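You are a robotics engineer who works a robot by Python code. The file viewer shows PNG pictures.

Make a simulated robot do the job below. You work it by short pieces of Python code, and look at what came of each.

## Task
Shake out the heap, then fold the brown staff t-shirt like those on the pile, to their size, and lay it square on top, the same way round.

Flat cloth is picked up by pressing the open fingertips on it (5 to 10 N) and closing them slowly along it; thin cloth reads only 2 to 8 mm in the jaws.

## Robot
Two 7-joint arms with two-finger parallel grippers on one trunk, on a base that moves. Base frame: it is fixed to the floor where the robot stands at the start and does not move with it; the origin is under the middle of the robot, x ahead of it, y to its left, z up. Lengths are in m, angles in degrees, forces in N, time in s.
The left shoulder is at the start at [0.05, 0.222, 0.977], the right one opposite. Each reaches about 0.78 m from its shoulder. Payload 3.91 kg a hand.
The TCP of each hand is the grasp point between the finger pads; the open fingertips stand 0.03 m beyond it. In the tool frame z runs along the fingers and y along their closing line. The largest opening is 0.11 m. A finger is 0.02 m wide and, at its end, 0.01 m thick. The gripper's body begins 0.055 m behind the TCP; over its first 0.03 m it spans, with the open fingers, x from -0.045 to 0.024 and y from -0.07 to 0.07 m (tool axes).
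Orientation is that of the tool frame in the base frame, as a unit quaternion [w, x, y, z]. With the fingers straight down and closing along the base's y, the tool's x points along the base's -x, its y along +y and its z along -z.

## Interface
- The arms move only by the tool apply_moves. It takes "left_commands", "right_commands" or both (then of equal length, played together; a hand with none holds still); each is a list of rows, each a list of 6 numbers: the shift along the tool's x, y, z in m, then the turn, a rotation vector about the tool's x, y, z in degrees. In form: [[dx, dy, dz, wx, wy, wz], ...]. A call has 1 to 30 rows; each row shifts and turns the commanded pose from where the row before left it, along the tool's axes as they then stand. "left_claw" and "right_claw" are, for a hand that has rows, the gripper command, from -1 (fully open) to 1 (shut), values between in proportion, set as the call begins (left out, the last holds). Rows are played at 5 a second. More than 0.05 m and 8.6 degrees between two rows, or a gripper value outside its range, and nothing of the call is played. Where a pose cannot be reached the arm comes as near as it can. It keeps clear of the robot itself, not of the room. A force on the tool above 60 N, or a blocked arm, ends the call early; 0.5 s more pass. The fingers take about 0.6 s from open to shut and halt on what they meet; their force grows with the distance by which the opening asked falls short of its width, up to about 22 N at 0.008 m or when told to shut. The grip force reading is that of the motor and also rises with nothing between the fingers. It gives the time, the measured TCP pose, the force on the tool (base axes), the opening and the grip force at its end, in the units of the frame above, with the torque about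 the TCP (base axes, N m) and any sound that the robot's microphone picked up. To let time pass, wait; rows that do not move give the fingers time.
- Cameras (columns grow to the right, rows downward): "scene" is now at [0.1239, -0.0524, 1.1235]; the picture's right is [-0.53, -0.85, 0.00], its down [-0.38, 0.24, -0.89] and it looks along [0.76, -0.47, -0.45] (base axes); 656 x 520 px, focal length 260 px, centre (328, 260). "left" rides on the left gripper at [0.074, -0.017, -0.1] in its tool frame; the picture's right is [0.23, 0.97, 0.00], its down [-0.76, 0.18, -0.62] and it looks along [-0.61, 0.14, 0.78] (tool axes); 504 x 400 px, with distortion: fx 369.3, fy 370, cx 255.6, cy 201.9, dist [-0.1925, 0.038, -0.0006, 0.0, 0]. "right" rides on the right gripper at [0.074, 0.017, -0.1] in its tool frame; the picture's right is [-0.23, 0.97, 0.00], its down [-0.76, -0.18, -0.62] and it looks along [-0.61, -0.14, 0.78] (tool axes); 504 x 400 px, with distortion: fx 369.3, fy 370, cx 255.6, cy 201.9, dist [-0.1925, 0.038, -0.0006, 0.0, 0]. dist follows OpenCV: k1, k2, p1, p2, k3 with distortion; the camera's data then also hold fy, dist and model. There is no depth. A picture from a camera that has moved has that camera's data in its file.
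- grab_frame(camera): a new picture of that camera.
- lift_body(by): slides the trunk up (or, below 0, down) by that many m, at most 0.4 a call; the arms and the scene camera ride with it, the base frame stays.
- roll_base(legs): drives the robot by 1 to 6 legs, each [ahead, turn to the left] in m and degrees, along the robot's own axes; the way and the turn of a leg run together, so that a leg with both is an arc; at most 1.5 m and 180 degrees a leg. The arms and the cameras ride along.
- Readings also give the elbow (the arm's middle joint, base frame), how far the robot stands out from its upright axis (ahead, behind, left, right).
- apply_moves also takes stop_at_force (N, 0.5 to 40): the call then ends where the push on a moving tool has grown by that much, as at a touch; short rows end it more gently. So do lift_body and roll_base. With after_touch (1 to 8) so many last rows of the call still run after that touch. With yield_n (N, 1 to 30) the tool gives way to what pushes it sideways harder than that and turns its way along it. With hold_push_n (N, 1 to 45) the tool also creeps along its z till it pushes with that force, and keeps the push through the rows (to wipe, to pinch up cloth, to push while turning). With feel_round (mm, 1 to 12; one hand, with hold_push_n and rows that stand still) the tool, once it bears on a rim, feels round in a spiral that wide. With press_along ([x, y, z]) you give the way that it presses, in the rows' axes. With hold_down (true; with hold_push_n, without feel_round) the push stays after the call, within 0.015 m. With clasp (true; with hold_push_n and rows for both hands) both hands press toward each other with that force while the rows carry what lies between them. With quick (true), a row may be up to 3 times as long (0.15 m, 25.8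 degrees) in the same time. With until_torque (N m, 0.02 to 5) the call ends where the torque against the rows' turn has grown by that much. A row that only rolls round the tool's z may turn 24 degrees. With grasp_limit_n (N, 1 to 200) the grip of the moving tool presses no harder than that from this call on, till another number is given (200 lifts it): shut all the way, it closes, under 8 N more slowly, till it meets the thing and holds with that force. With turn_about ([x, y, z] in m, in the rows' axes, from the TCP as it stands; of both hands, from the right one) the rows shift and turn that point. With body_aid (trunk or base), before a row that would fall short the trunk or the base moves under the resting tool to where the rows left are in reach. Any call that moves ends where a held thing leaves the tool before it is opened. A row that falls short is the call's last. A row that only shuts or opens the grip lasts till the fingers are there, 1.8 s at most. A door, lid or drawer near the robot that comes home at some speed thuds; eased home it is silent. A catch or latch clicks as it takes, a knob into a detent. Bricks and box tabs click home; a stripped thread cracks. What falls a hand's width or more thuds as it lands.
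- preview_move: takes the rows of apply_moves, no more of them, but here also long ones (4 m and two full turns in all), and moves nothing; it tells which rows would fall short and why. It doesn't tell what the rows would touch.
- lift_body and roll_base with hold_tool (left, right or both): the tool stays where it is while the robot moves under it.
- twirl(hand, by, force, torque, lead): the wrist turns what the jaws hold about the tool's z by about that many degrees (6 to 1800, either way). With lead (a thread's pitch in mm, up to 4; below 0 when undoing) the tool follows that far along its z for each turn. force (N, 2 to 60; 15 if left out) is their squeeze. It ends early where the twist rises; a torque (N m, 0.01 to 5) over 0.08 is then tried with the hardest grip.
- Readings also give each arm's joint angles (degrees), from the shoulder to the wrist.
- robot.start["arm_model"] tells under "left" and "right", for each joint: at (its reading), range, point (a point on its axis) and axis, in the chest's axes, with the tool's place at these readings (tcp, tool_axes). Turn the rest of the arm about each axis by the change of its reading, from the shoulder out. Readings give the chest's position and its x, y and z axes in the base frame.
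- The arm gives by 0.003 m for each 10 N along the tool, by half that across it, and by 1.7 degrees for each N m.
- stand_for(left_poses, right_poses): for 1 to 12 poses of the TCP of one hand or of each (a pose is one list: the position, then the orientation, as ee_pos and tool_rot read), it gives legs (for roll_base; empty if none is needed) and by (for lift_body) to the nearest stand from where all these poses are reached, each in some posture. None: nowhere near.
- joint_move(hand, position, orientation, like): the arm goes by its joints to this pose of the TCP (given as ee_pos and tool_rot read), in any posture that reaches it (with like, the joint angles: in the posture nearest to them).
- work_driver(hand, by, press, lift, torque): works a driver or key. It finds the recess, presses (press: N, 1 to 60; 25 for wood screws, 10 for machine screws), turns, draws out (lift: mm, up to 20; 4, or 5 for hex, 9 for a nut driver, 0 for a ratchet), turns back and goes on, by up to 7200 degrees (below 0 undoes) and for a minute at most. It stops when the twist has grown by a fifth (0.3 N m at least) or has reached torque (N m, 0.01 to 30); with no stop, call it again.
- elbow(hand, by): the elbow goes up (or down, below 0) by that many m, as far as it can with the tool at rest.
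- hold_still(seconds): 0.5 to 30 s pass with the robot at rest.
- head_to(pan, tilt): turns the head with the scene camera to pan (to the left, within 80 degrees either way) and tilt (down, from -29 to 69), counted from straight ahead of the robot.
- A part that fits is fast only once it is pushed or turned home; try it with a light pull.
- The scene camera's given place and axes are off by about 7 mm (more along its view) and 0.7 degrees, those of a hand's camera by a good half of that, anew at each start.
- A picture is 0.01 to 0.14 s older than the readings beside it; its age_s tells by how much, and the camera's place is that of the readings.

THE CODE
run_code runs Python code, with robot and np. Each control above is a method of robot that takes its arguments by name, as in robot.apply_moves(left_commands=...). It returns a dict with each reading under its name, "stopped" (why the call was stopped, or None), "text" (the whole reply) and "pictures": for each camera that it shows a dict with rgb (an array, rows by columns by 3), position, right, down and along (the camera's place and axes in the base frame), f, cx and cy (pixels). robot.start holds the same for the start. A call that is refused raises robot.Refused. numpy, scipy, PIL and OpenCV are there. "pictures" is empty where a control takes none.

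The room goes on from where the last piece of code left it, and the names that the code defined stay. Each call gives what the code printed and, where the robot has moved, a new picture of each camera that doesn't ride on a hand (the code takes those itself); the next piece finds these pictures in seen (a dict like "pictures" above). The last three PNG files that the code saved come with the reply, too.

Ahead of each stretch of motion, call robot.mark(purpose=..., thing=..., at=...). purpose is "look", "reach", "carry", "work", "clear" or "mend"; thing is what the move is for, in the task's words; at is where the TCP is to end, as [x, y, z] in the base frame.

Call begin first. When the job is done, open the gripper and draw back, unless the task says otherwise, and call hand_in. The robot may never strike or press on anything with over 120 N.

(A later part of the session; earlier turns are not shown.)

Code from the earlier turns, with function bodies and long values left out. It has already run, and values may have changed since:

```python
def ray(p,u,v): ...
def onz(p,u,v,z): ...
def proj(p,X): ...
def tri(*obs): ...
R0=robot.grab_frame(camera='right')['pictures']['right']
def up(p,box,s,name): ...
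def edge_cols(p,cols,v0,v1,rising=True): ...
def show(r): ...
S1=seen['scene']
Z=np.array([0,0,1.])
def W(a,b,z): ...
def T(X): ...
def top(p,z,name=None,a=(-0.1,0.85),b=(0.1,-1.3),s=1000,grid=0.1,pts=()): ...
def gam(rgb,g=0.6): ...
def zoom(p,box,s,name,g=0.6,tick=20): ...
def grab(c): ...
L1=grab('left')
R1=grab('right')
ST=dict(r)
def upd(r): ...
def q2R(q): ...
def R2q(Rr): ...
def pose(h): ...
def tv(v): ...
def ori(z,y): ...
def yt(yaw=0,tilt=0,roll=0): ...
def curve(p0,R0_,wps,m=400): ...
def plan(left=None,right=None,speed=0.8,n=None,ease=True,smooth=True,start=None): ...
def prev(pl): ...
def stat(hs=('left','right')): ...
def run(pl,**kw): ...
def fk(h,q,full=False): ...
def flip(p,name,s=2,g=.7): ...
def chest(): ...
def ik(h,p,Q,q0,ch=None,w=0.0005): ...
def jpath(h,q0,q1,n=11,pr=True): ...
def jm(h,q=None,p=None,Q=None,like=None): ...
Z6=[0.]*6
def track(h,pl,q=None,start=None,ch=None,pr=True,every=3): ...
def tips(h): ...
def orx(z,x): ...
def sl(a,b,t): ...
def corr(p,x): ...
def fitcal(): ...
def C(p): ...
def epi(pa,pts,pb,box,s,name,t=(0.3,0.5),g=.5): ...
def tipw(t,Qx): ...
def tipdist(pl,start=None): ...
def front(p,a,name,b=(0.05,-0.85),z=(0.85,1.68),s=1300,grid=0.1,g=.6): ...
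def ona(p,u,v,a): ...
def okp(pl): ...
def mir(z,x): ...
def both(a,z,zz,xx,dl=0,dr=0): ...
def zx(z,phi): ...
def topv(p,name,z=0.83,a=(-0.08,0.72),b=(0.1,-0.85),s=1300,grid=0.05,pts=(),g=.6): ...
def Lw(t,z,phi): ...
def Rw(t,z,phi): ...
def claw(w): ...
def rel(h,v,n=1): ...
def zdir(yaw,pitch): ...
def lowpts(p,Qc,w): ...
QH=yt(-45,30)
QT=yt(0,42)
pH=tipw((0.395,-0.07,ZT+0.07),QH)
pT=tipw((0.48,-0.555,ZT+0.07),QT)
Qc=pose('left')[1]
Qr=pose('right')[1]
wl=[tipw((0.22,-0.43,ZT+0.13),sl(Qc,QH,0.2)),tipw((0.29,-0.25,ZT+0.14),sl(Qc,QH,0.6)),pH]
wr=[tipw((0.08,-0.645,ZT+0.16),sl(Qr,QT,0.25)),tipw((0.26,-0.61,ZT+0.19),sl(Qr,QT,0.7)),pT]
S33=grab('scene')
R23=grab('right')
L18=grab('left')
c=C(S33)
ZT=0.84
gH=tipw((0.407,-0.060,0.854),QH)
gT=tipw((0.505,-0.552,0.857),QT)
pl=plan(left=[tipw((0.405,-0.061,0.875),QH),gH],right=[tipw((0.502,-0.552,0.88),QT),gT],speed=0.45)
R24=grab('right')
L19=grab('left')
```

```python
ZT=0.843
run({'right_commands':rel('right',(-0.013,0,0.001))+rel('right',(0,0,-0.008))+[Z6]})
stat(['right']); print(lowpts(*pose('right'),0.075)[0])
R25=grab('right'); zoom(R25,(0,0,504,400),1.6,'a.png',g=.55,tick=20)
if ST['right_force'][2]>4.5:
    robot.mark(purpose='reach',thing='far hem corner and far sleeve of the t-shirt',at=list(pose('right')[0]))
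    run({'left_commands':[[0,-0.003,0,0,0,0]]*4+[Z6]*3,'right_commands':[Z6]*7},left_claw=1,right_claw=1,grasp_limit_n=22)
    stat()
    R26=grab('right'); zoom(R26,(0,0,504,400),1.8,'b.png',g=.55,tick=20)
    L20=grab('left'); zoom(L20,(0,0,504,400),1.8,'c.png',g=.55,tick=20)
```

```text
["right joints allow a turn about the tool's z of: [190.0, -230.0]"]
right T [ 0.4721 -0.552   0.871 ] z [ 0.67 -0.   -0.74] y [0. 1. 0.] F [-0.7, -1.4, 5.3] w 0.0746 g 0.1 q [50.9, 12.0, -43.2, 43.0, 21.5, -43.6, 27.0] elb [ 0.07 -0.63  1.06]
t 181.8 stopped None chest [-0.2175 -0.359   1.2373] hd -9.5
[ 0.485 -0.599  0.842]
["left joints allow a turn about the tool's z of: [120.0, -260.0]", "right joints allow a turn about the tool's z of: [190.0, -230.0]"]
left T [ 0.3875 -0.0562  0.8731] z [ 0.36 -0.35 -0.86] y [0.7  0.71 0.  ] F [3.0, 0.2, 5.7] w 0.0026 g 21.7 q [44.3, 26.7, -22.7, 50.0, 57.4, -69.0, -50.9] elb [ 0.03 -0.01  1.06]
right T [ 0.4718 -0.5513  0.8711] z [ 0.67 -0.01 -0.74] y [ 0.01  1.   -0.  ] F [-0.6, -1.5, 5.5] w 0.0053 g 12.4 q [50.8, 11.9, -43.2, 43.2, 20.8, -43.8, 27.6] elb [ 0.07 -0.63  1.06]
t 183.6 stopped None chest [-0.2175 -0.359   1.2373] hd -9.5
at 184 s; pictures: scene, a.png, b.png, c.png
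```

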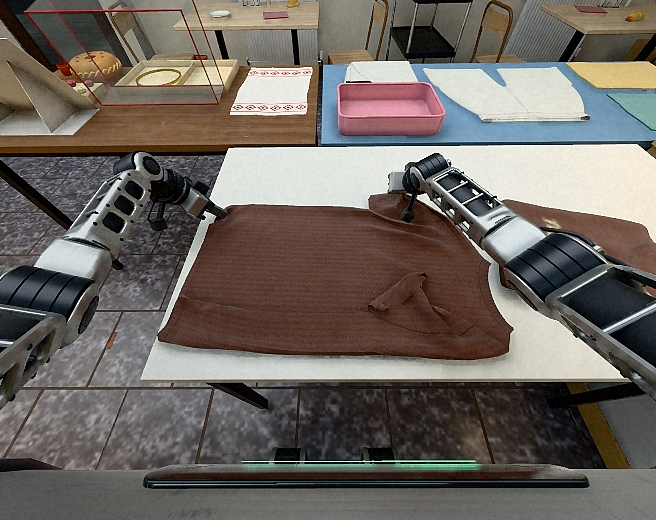

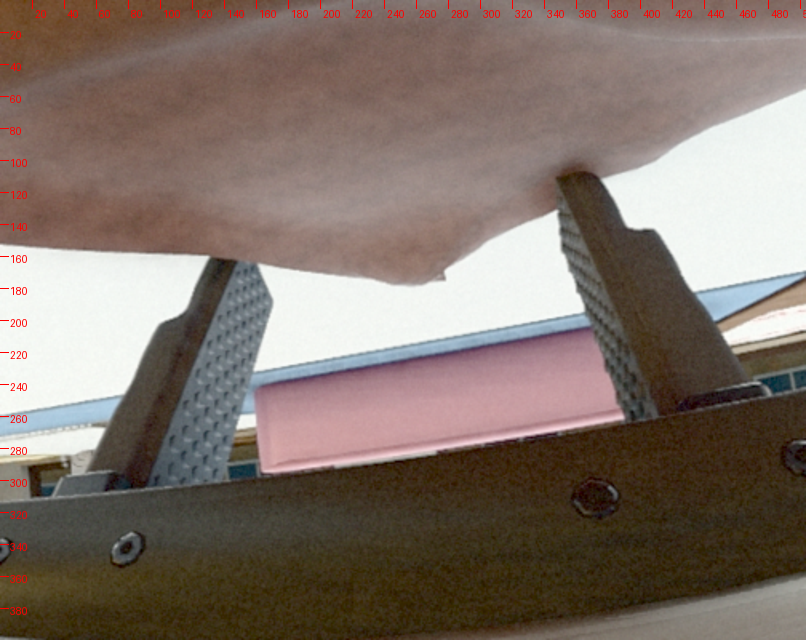

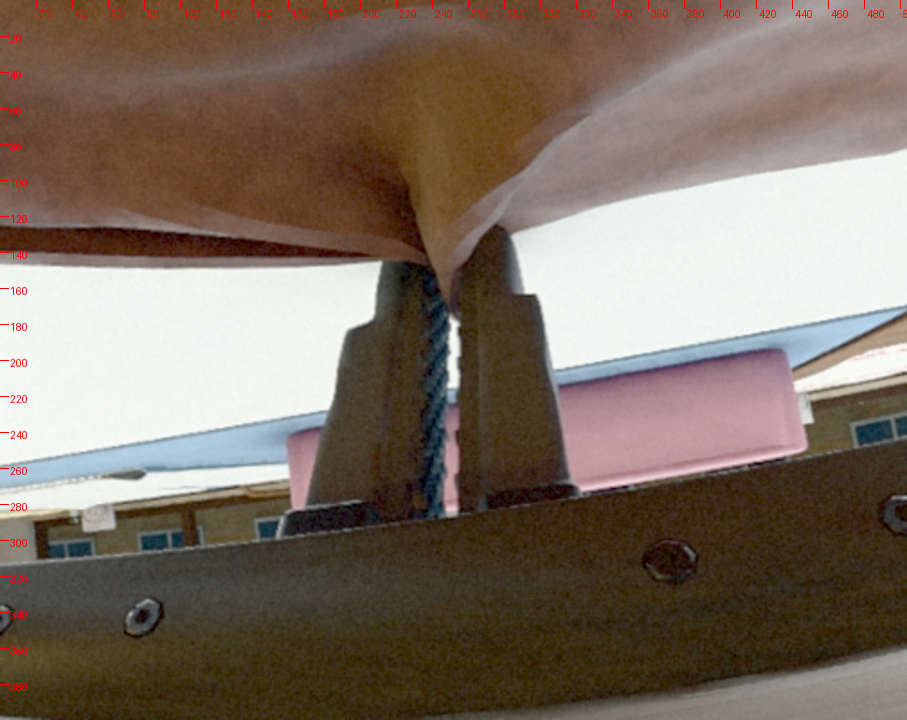

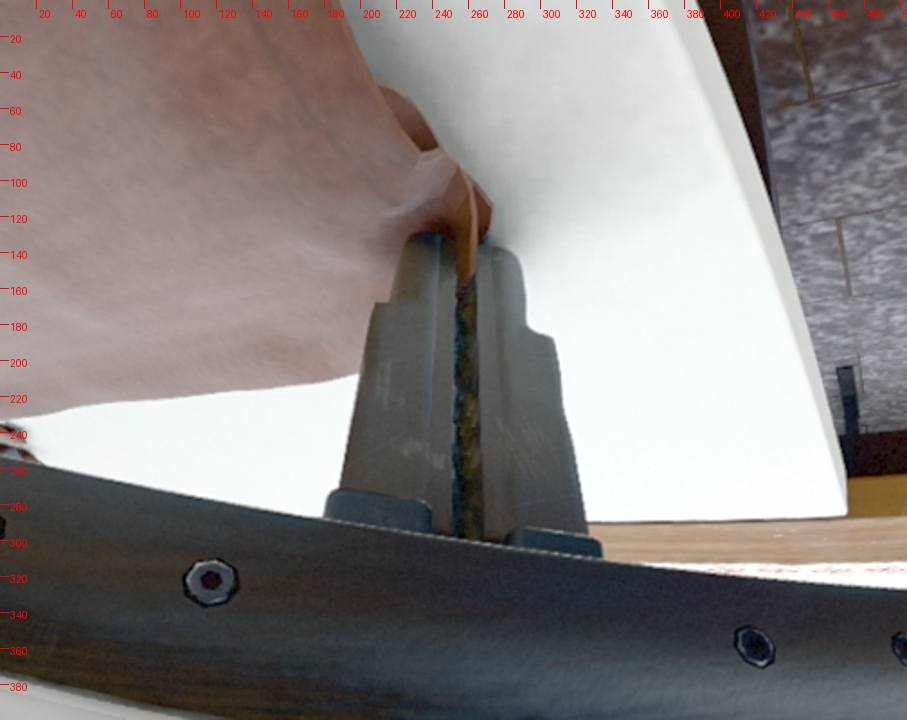

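```python
S34=grab('scene'); topv(C(S34),'a.png',z=0.848,a=(-0.05,0.56),b=(0.05,-0.85),s=1400)
# pile in the same camera and with the same correction, for a like-for-like size
for zt in (0.875,0.885):
    P=[T(onz(C(S1),u,v,zt))[:2] for u,v in[(435,293),(421.5,229.5),(526,234),(579,302),(545,250),(576,287)]]
    P2=[T(onz(R1,503-u/2,399-v/2,zt))[:2] for u,v in[(496,640),(519,397),(856,655),(873,600),(845,470)]]
    print(zt,np.round(P,3).tolist(),np.linalg.norm(P[0]-P[1]),np.linalg.norm(P[2]-P[3]),np.linalg.norm(P[0]-P[3]),np.linalg.norm(P[4]-P[5]))
    print('  ',np.round(P2,3).tolist())
print(T(tri((C(S1),435,293),(R0,191,247))[0]),T(tri((R1,503-496/2,399-640/2),(R0,191,247))[0]))
```

```text
0.875 [[0.17, -0.705], [0.42, -0.794], [0.33, -1.098], [0.075, -1.019], [0.253, -1.093], [0.116, -1.053]] 0.2655069254545781 0.2666757674708232 0.32788341255297404 0.14226189568300357
   [[0.167, -0.714], [0.421, -0.797], [0.072, -1.019], [0.115, -1.061], [0.253, -1.104]]
0.885 [[0.163, -0.698], [0.408, -0.785], [0.32, -1.082], [0.07, -1.005], [0.244, -1.078], [0.11, -1.039]] 0.26002285907070055 0.26116755856336227 0.3211109549323899 0.1393234650620843
   [[0.164, -0.713], [0.414, -0.795], [0.07, -1.013], [0.112, -1.054], [0.248, -1.097]]
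[ 0.1855 -0.7194  0.8519] [ 0.1711 -0.7146  0.8646]
at 184 s; pictures: a.png
```

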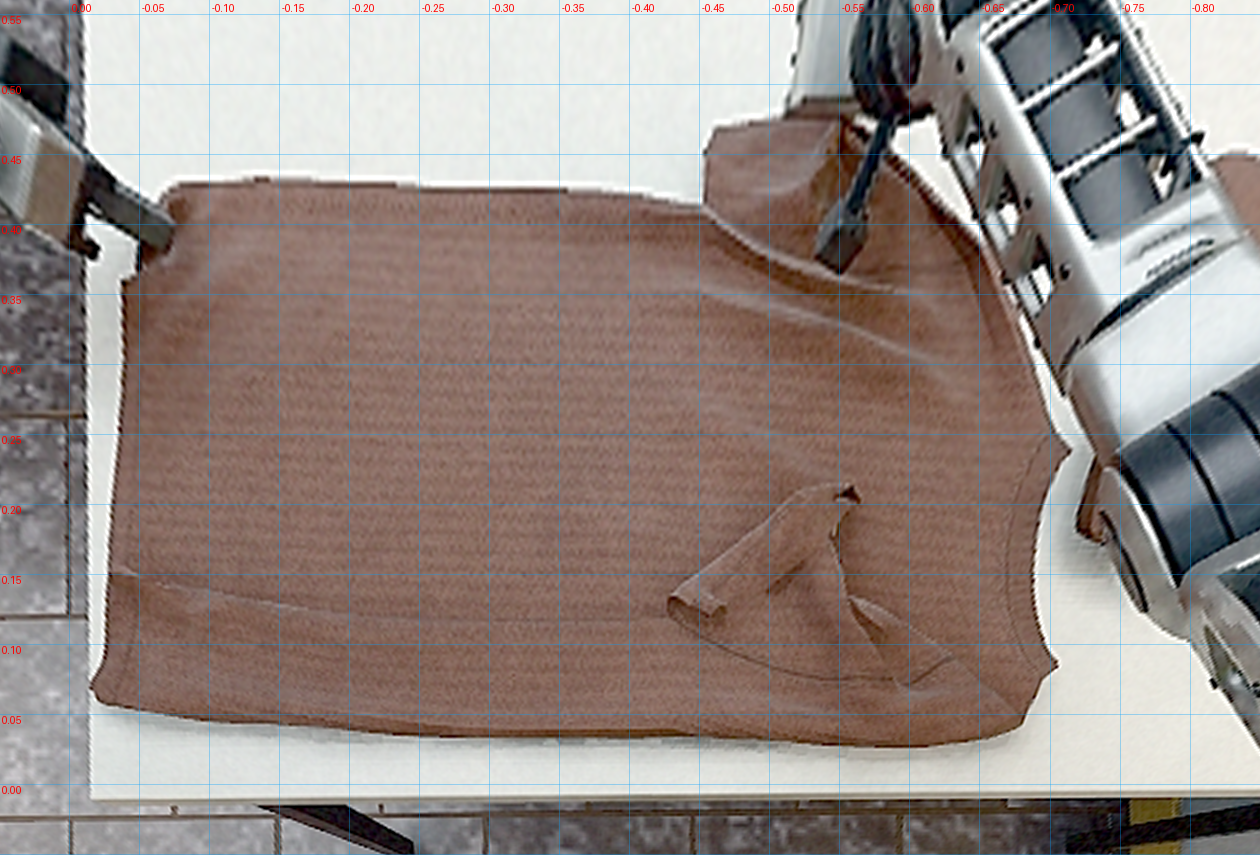

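```python
QHe=orx(*zx(zdir(85,58),0)); QTe=yt(22,35)
wl=[tipw((0.375,-0.064,ZT+0.05),sl(QH,QHe,0.25)),tipw((0.325,-0.058,ZT+0.082),sl(QH,QHe,0.5)),tipw((0.275,-0.054,ZT+0.06),sl(QH,QHe,0.75)),tipw((0.252,-0.052,ZT+0.025),QHe)]
wr=[tipw((0.435,-0.553,ZT+0.12),sl(QT,QTe,0.25)),tipw((0.31,-0.555,ZT+0.18),sl(QT,QTe,0.5)),tipw((0.18,-0.556,ZT+0.13),sl(QT,QTe,0.75)),tipw((0.125,-0.556,ZT+0.055),QTe)]
pl=plan(left=wl,right=wr,speed=0.55); ok=okp(pl); track('right',pl,every=4); print(lowpts(*wr[-1],0.005),lowpts(*wl[-1],0.005))
robot.mark(purpose='work',thing='fold the far side and sleeve of the t-shirt in',at=list(wr[-1][0]))
if ok: run(plan(left=wl[:2],right=wr[:2],speed=0.55))
stat()
S35=grab('scene'); zoom(S35,(130,120,560,390),2.9,'a.png',g=.55,tick=20)
L21=grab('left'); zoom(L21,(0,0,504,400),1.8,'c.png',g=.55,tick=20)
```

```text
21 rows: every row is in reach
0 [ 50.  14. -43.  47.  21. -46.  28.] 0.0 0.0 [ 0.07 -0.64  1.06]
4 [ 48.  25. -41.  76.  28. -66.  27.] 0.0 0.0 [ 0.05 -0.69  1.06]
8 [ 44.  35. -37. 102.  35. -81.  30.] 0.0 0.0 [ 0.02 -0.74  1.07]
12 [ 33.  46. -33. 126.  40. -87.  37.] 0.0 0.0 [-0.03 -0.79  1.07]
16 [ 13.  59. -31. 141.  34. -77.  42.] 0.0 0.0 [-0.11 -0.83  1.08]
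20 [-16. -21.  16. 140.  10. -93. -44.] 0.0 0.0 [-0.23 -0.48  0.96]
[array([ 0.118, -0.561,  0.892]), array([ 0.088, -0.647,  0.954]), array([ 0.006, -0.647,  0.931])] [array([ 0.249, -0.044,  0.863]), array([0.177, 0.007, 0.927]), array([0.2  , 0.086, 0.909])]
["left joints allow a turn about the tool's z of: [110.0, -290.0]", "right joints allow a turn about the tool's z of: [200.0, -230.0]"]
left T [ 0.3189 -0.0449  0.9476] z [ 0.21 -0.46 -0.86] y [ 0.91  0.42 -0.01] F [0.3, -0.3, -1.1] w 0.0026 g 21.5 q [38.6, 38.0, -18.9, 71.7, 69.4, -88.1, -59.9] elb [-0.01  0.04  1.06]
right T [ 0.2916 -0.5599  1.0438] z [ 0.61  0.12 -0.79] y [-0.19  0.98 -0.  ] F [0.0, -1.3, 0.9] w 0.0049 g 21.9 q [39.0, 41.1, -34.3, 115.9, 38.6, -86.4, 33.4] elb [-0.01 -0.77  1.07]
t 186.5 stopped None chest [-0.2165 -0.3591  1.2375] hd -9.5
at 187 s; pictures: scene, a.png, c.png
```

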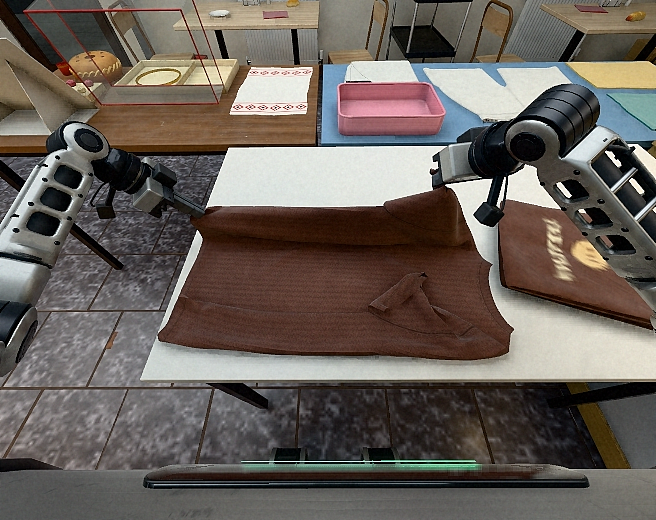

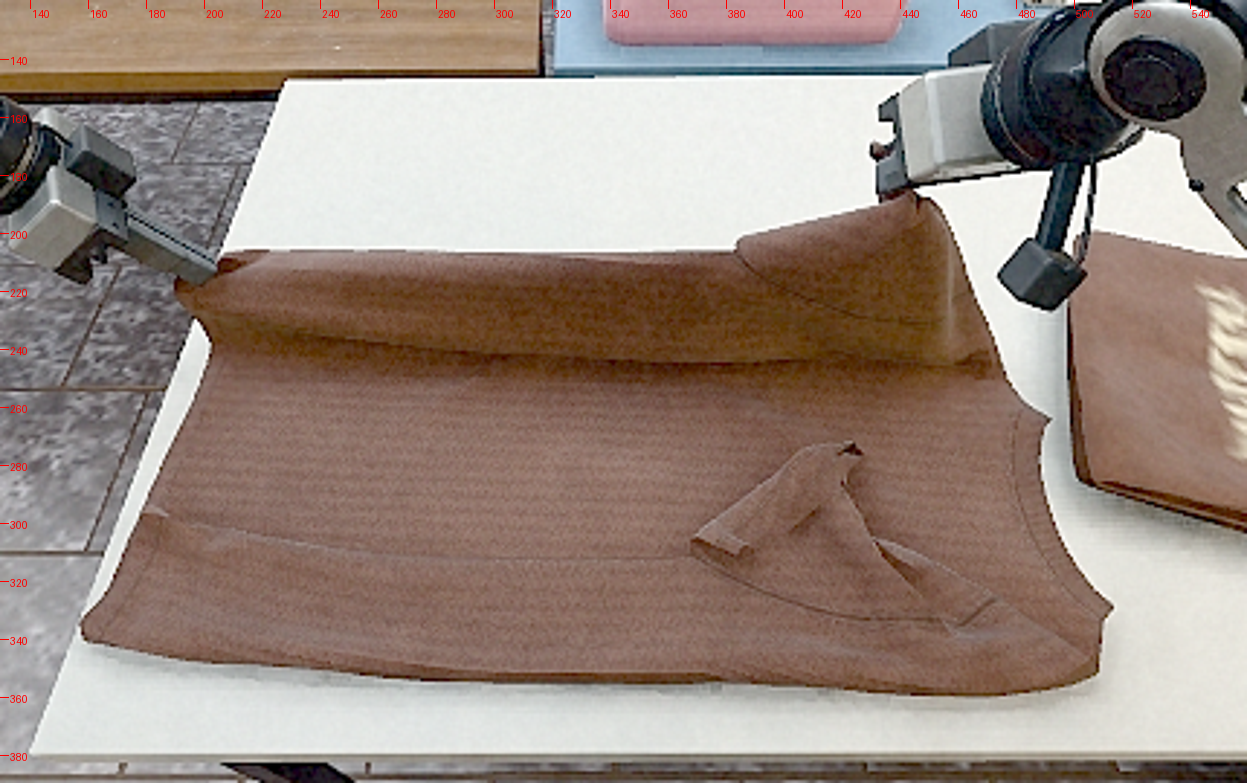

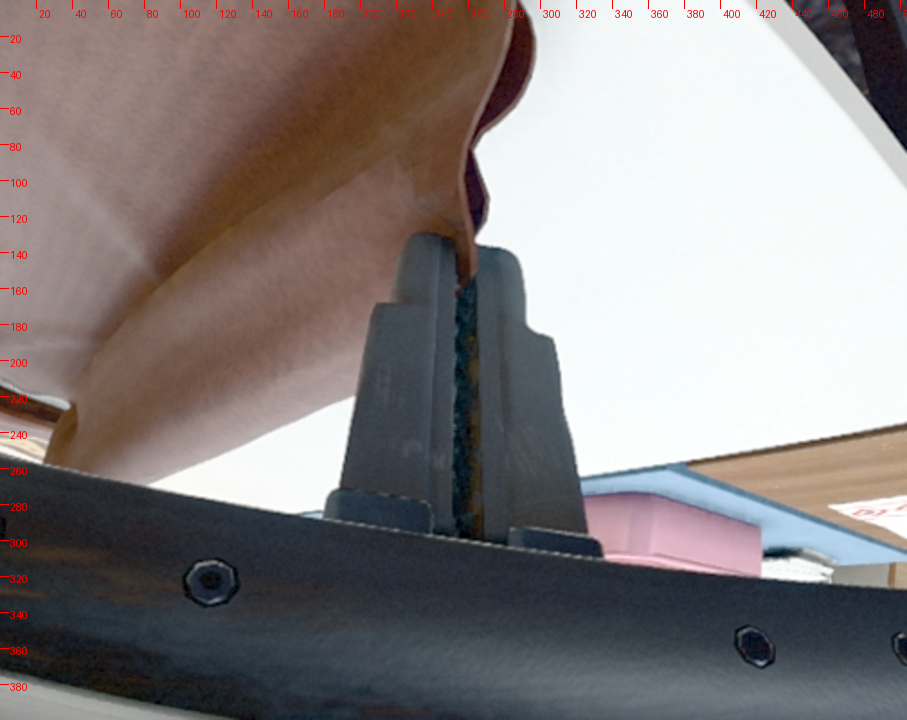

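```python
c=C(S35)
def planeint(pa,uv,pb,l1,l2):
    o,d=ray(pa,*uv); ob,d1=ray(pb,*l1); _,d2=ray(pb,*l2); n=np.cross(d1,d2); t=((ob-o)@n)/(d@n); return T(o+t*d)
for uv in[(230,206),(260,206.5),(300,207),(340,207),(380,206.5)]:
    print(uv,planeint(c,uv,L21,(196,219),(85,267)),ona(c,*uv,0.32))
for uv in[(230,235),(300,242),(380,244)]:
    print(uv,planeint(c,uv,L21,(200,100),(70,180)),T(onz(c,*uv,0.85)))
```

```text
(230, 206) [ 0.3159 -0.134   0.9509] [ 0.32   -0.1319  0.9471]
(260, 206.5) [ 0.3059 -0.202   0.9589] [ 0.32   -0.1968  0.9456]
(300, 207) [ 0.2959 -0.2875  0.967 ] [ 0.32   -0.2836  0.9441]
(340, 207) [ 0.2938 -0.3692  0.9689] [ 0.32   -0.3704  0.944 ]
(380, 206.5) [ 0.2996 -0.4516  0.9648] [ 0.32   -0.4568  0.9454]
(230, 235) [ 1.1761  0.4118 -0.1577] [ 0.3203 -0.1009  0.85  ]
(300, 242) [ 0.4296 -0.2512  0.6868] [ 0.2983 -0.2761  0.85  ]
(380, 244) [ 0.0994 -0.4102  1.0936] [ 0.2924 -0.4687  0.85  ]
at 187 s; pictures: none, as the robot has not moved
```

```python
QTe=yt(45,25); Qr=pose('right')[1]
wr2=[tipw((0.185,-0.557,ZT+0.13),sl(Qr,QTe,0.55)),tipw((0.128,-0.558,ZT+0.058),QTe)]
pl=plan(left=wl[2:],right=wr2,speed=0.55); ok=okp(pl); track('right',pl,every=4)
if ok: run(pl)
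stat()
S36=grab('scene'); topv(C(S36),'a.png',z=0.848,a=(-0.05,0.56),b=(0.05,-0.85),s=1400)
L22=grab('left'); zoom(L22,(0,0,504,400),1.8,'c.png',g=.55,tick=20)
R27=grab('right'); zoom(R27,(0,0,504,400),1.8,'b.png',g=.55,tick=20)
```

```text
11 rows: every row is in reach
0 [ 38.  43. -34. 118.  40. -87.  33.] 0.0 0.0 [-0.01 -0.77  1.07]
4 [ 25.  55. -30. 132.  49. -81.  28.] 0.0 0.0 [-0.07 -0.82  1.08]
8 [ 12.  65. -33. 135.  53. -69.  14.] 0.0 0.0 [-0.12 -0.84  1.11]
10 [ 10.  65. -35. 133.  52. -66.   9.] 0.0 0.0 [-0.12 -0.85  1.11]
["left joints allow a turn about the tool's z of: [90.0, -270.0]", "right joints allow a turn about the tool's z of: [210.0, -190.0]"]
left T [ 0.2503 -0.0369  0.8935] z [ 0.05 -0.53 -0.84] y [1.   0.09 0.  ] F [0.3, -0.4, -0.9] w 0.0026 g 21.8 q [27.3, 42.2, -17.5, 74.6, 77.2, -89.5, -81.6] elb [-0.05  0.06  1.05]
right T [ 0.1203 -0.5671  0.9275] z [ 0.31  0.3  -0.9 ] y [-0.7   0.71 -0.  ] F [-0.3, 0.7, 0.5] w 0.0048 g 21.9 q [10.0, 64.4, -34.8, 133.1, 51.9, -66.5, 9.0] elb [-0.12 -0.84  1.1 ]
t 189.8 stopped None chest [-0.2167 -0.359   1.2375] hd -9.5
at 190 s; pictures: scene, a.png, c.png, b.png
```

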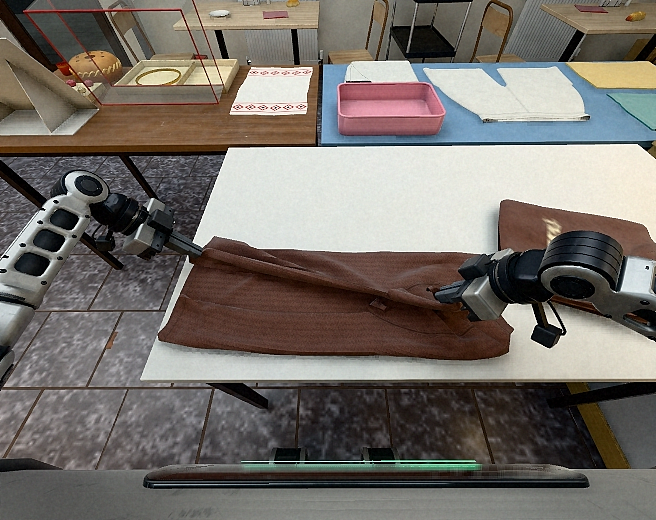

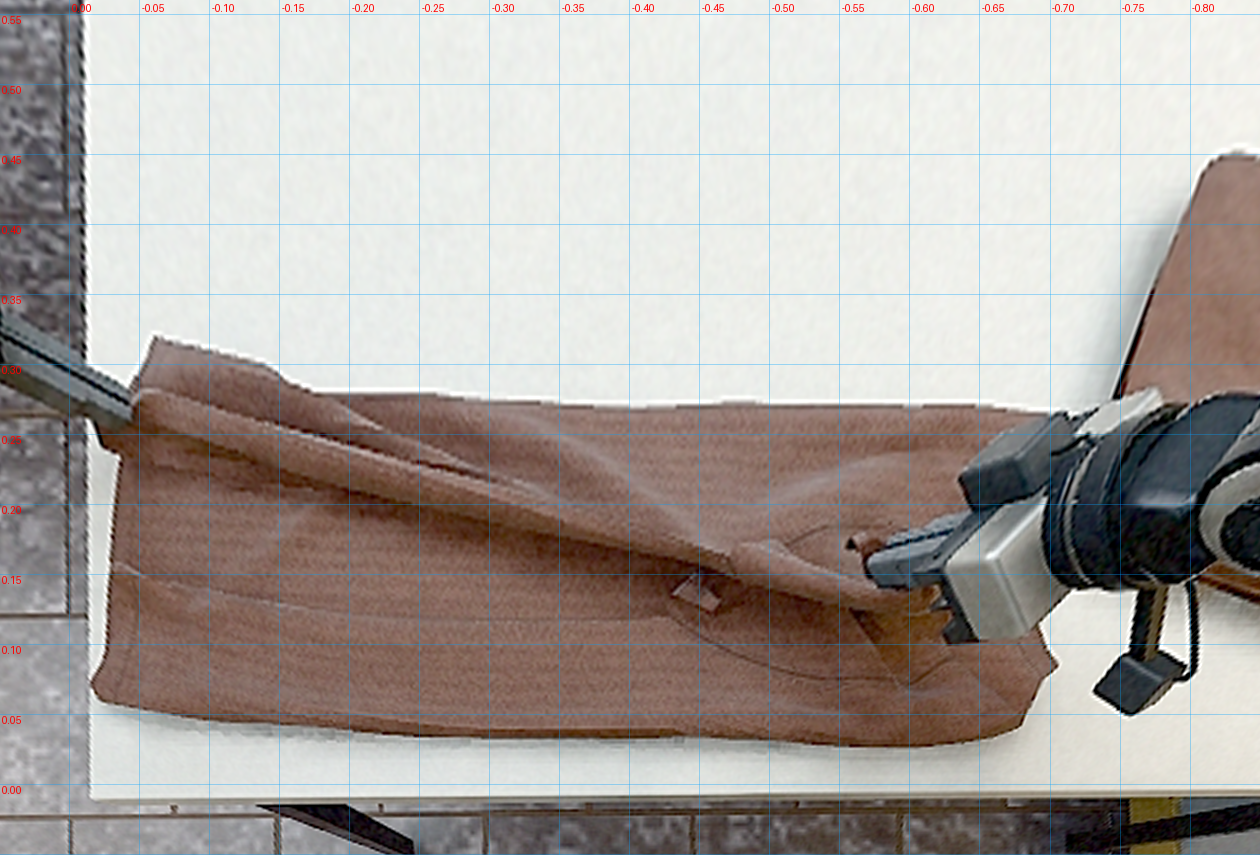

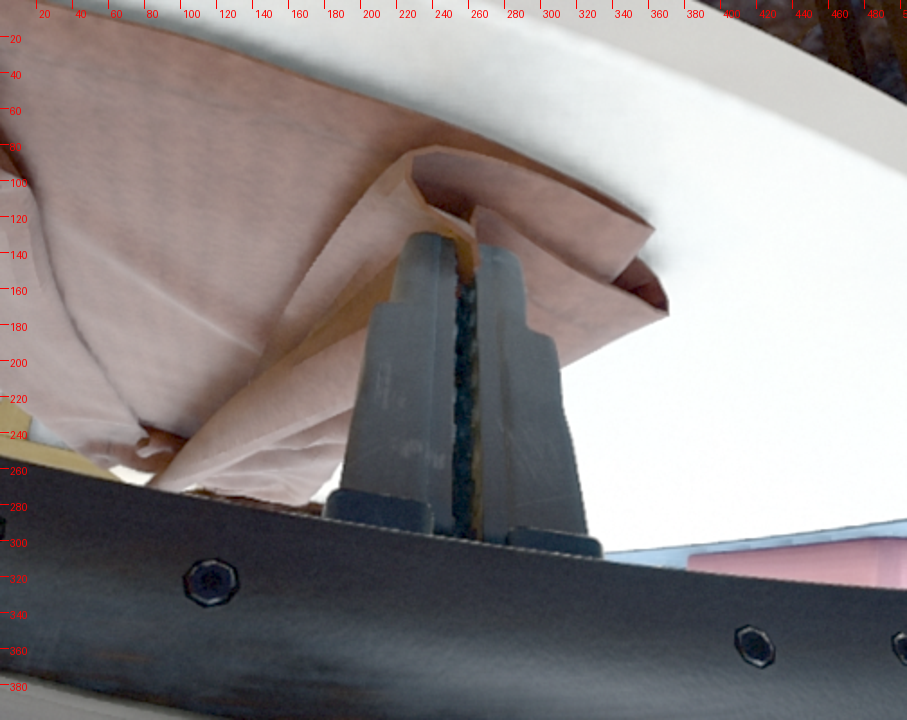

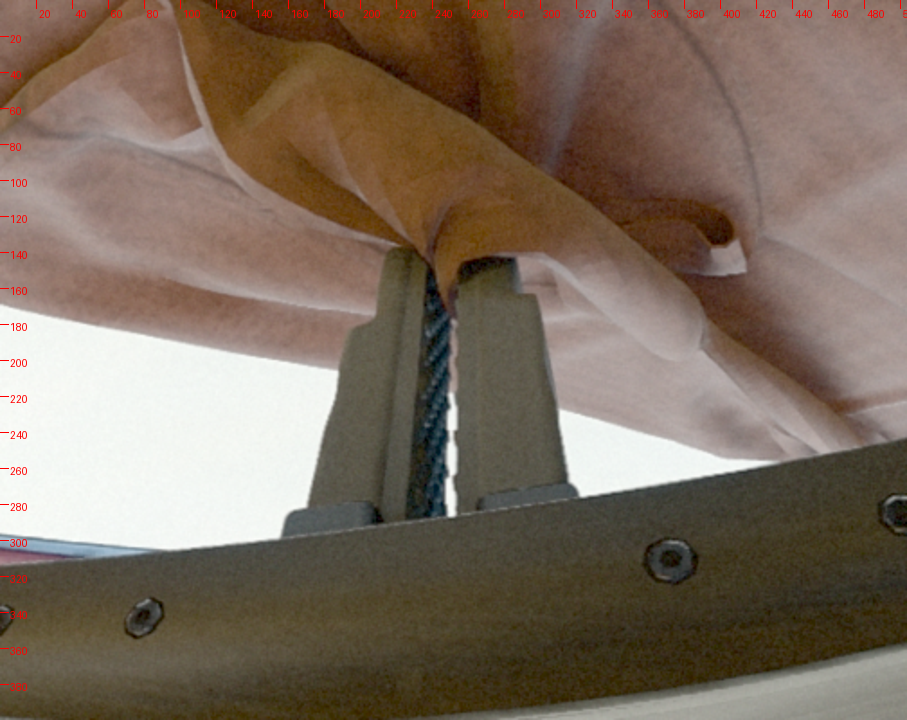

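```python
robot.mark(purpose='mend',thing='far fold of the t-shirt, too deep',at=list(W(0.18,-0.547,0.91)))
Ql=pose('left')[1]; Qr=pose('right')[1]; QTm=yt(18,32); QHm=sl(QH,QHe,0.55)
wl=[tipw((0.30,-0.056,ZT+0.07),sl(Ql,QHm,0.5)),tipw((0.365,-0.06,ZT+0.055),QHm)]
wr=[tipw((0.25,-0.55,ZT+0.15),sl(Qr,QTm,0.6)),tipw((0.39,-0.548,ZT+0.135),QTm)]
pl=plan(left=wl,right=wr,speed=0.6)
if okp(pl): run(pl)
S37=grab('scene'); zoom(S37,(130,120,560,390),2.9,'b.png',g=.55,tick=20)
L23=grab('left'); zoom(L23,(0,0,504,400),1.8,'c.png',g=.55,tick=20)
stat()
```

```text
12 rows: every row is in reach
["left joints allow a turn about the tool's z of: [100.0, -250.0]", "right joints allow a turn about the tool's z of: [200.0, -200.0]"]
left T [ 0.3591 -0.0458  0.9233] z [ 0.2  -0.47 -0.86] y [ 0.92  0.39 -0.  ] F [0.1, 0.5, -1.2] w 0.0025 g 21.7 q [47.6, 31.6, -22.6, 52.7, 66.7, -84.6, -70.6] elb [0.03 0.01 1.08]
right T [ 0.3749 -0.5516  1.0027] z [ 0.5   0.16 -0.85] y [-0.32  0.95 -0.  ] F [-1.8, -1.6, 1.1] w 0.0048 g 22.1 q [49.1, 31.0, -39.4, 87.1, 43.8, -79.3, 14.5] elb [ 0.04 -0.72  1.08]
t 192.7 stopped None chest [-0.2167 -0.3589  1.2375] hd -9.5
at 193 s; pictures: scene, b.png, c.png
```

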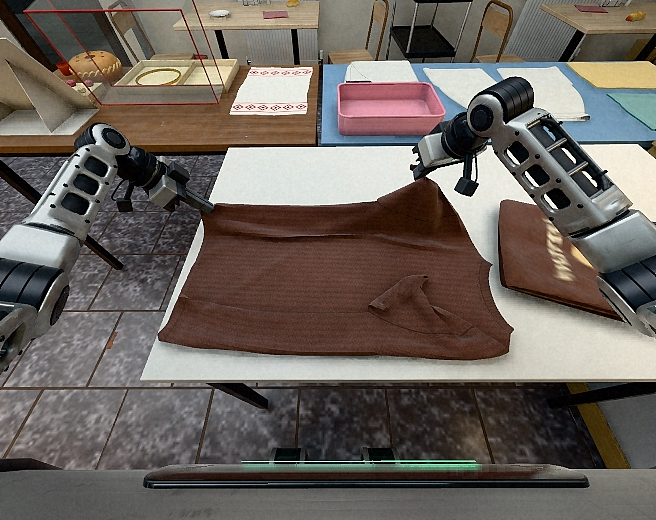

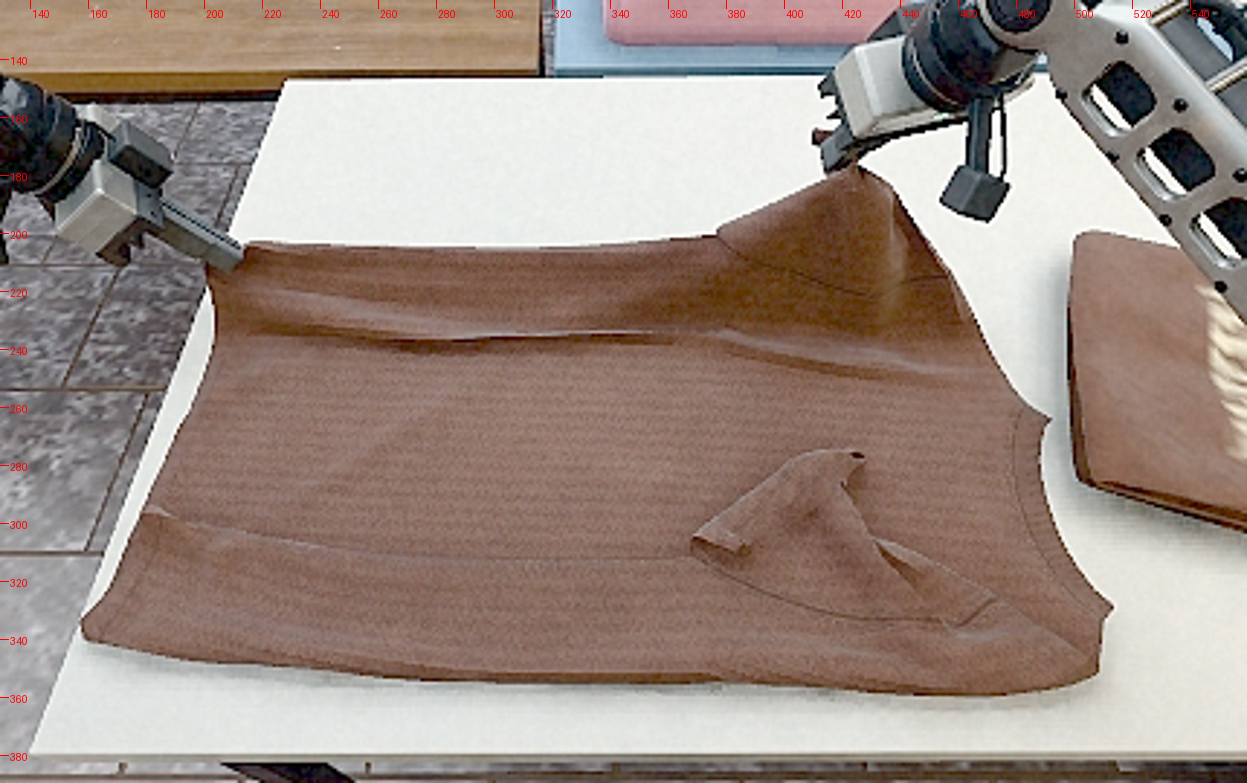

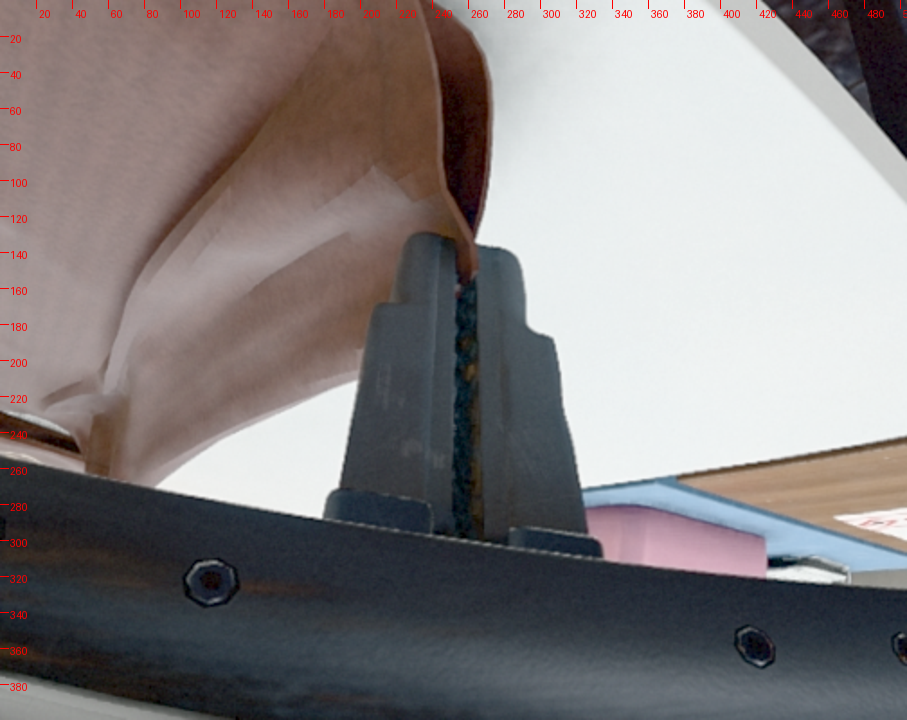

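```python
robot.mark(purpose='work',thing='fold the far side and sleeve of the t-shirt in',at=list(W(0.18,-0.547,0.91)))
QTe=yt(30,28)
wl=[tipw((0.322,-0.058,ZT+0.074),sl(QHm,QHe,0.35)),tipw((0.275,-0.056,ZT+0.056),sl(QHm,QHe,0.7)),tipw((0.247,-0.054,ZT+0.026),QHe)]
wr=[tipw((0.31,-0.547,ZT+0.145),sl(QTm,QTe,0.35)),tipw((0.23,-0.547,ZT+0.105),sl(QTm,QTe,0.7)),tipw((0.187,-0.547,ZT+0.045),QTe)]
pl=plan(left=wl,right=wr,speed=0.5)
if okp(pl): run(pl)
stat()
S38=grab('scene'); topv(C(S38),'a.png',z=0.848,a=(-0.05,0.56),b=(0.05,-0.85),s=1400)
L24=grab('left'); zoom(L24,(0,0,504,400),1.8,'c.png',g=.55,tick=20)
R28=grab('right'); zoom(R28,(0,0,504,400),1.8,'b.png',g=.55,tick=20)
```

```text
12 rows: every row is in reach
["left joints allow a turn about the tool's z of: [90.0, -270.0]", "right joints allow a turn about the tool's z of: [200.0, -220.0]"]
left T [ 0.2452 -0.0375  0.8942] z [ 0.04 -0.53 -0.85] y [ 1.    0.08 -0.  ] F [0.6, -0.7, -2.1] w 0.0025 g 21.7 q [26.7, 42.4, -17.2, 75.6, 77.3, -90.4, -81.6] elb [-0.05  0.06  1.05]
right T [ 0.1748 -0.5537  0.9141] z [ 0.41  0.24 -0.88] y [-0.49  0.87  0.  ] F [-0.4, -1.4, 1.3] w 0.0048 g 22.3 q [15.4, 52.6, -37.7, 125.0, 40.8, -70.6, 21.7] elb [-0.1  -0.81  1.06]
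t 196.1 stopped None chest [-0.2165 -0.3591  1.2375] hd -9.5
at 197 s; pictures: scene, a.png, c.png, b.png
```

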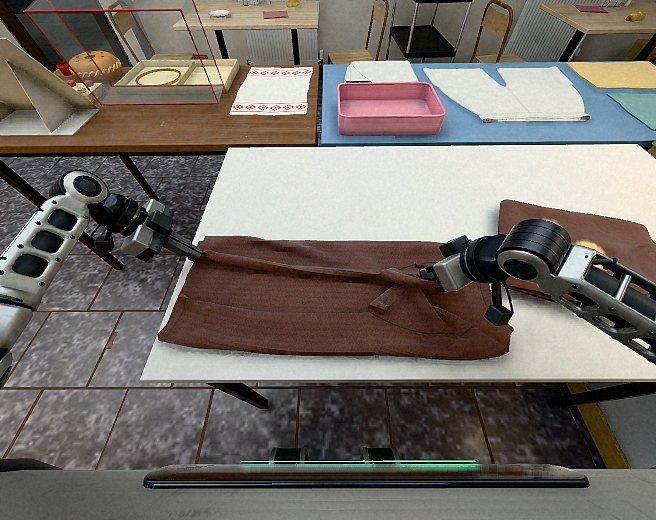

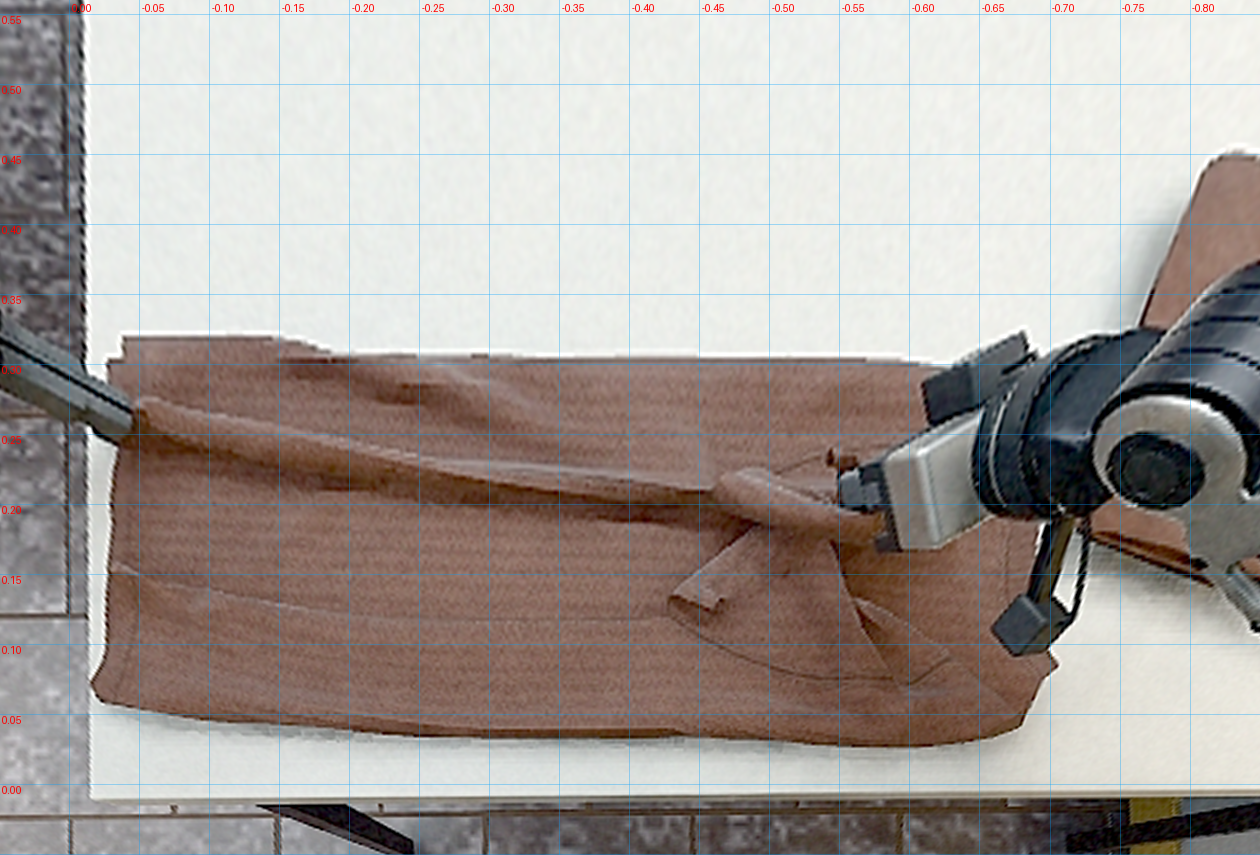

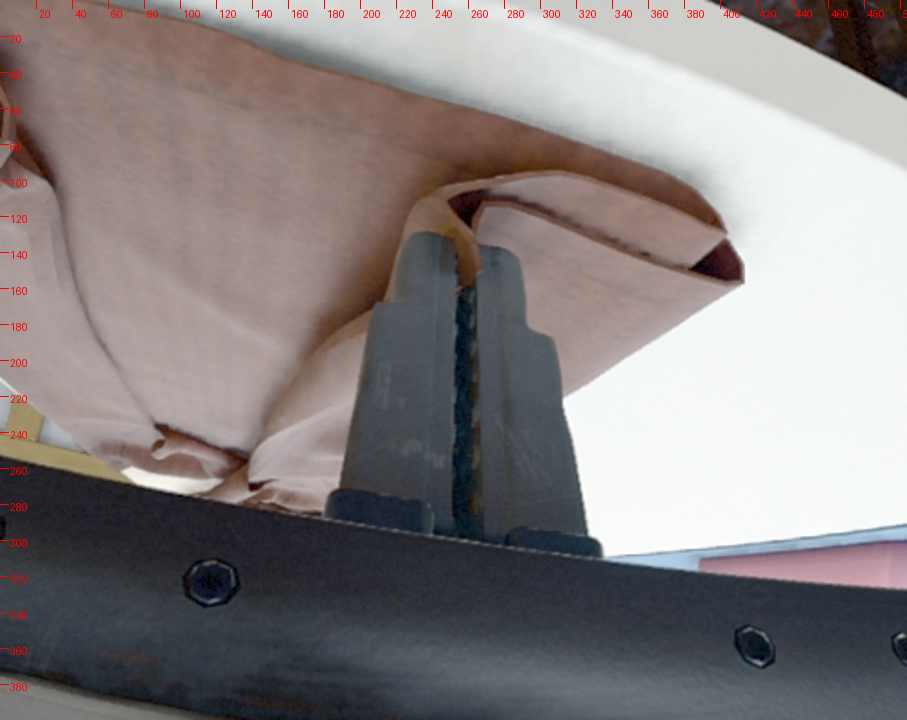

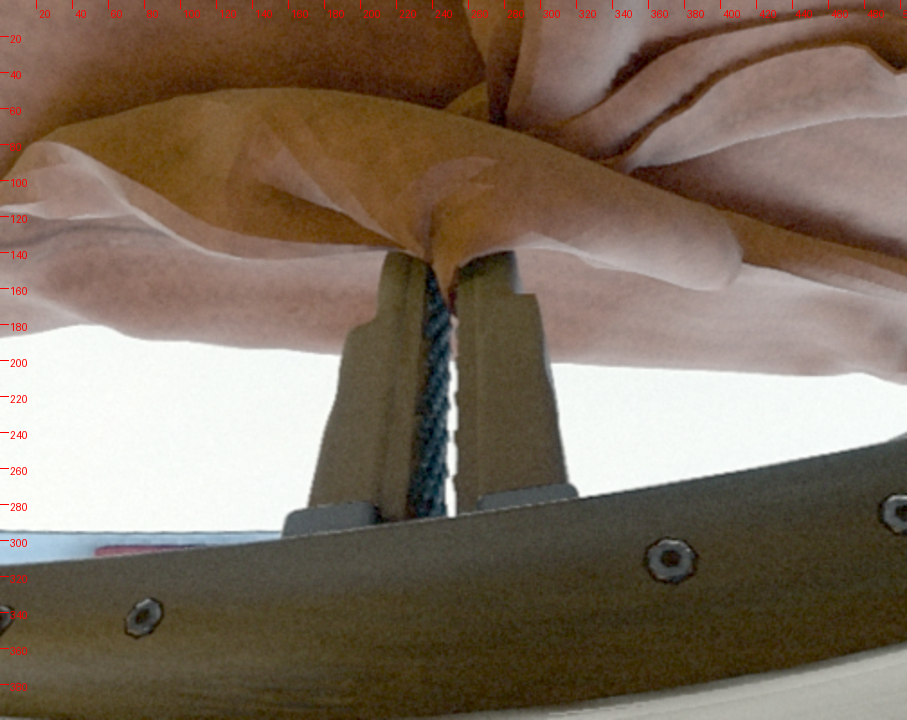

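```python
run({'left_commands':rel('left',(-0.004,0,-0.002)),'right_commands':rel('right',(-0.008,0,-0.012))})
robot.mark(purpose='clear',thing='far side of the t-shirt',at=list(pose('right')[0]+Z*0.09))
run({'left_commands':[Z6]*2,'right_commands':[Z6]*2},left_claw=claw(0.03),right_claw=claw(0.045),grasp_limit_n=200)
pl_,Ql=pose('left'); pr_,Qr=pose('right')
pl=plan(left=[(pl_+tv((-0.015,0.02,0.075)),Ql)],right=[(pr_+tv((-0.02,0,0.10)),Qr)],speed=0.6)
if okp(pl): run(pl)
stat()
S39=grab('scene'); topv(C(S39),'a.png',z=0.848,a=(-0.05,0.5),b=(0.05,-0.85),s=1400)
L25=grab('left'); zoom(L25,(0,0,504,400),1.8,'c.png',g=.55,tick=20)
R29=grab('right'); zoom(R29,(0,0,504,400),1.8,'b.png',g=.55,tick=20)
```

```text
["left joints allow a turn about the tool's z of: [90.0, -270.0]", "right joints allow a turn about the tool's z of: [200.0, -220.0]"]
["left joints allow a turn about the tool's z of: [90.0, -270.0]", "right joints allow a turn about the tool's z of: [200.0, -220.0]"]
6 rows: every row is in reach
["left joints allow a turn about the tool's z of: [90.0, -250.0]", "right joints allow a turn about the tool's z of: [180.0, -210.0]"]
left T [ 0.2264 -0.0176  0.9671] z [ 0.04 -0.53 -0.85] y [ 1.    0.08 -0.  ] F [0.0, 0.0, -2.1] w 0.0295 g 0.1 q [26.2, 49.5, -11.9, 85.4, 83.5, -97.5, -75.0] elb [-0.06  0.09  1.07]
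right T [ 0.1465 -0.554   1.0025] z [ 0.41  0.24 -0.88] y [-0.49  0.87  0.  ] F [-1.5, -1.0, 0.1] w 0.0448 g 0.0 q [21.2, 58.0, -30.8, 138.7, 51.8, -83.0, 28.4] elb [-0.09 -0.83  1.09]
t 204.7 stopped None chest [-0.2166 -0.359   1.2375] hd -9.5
at 205 s; pictures: scene, a.png, c.png, b.png
```

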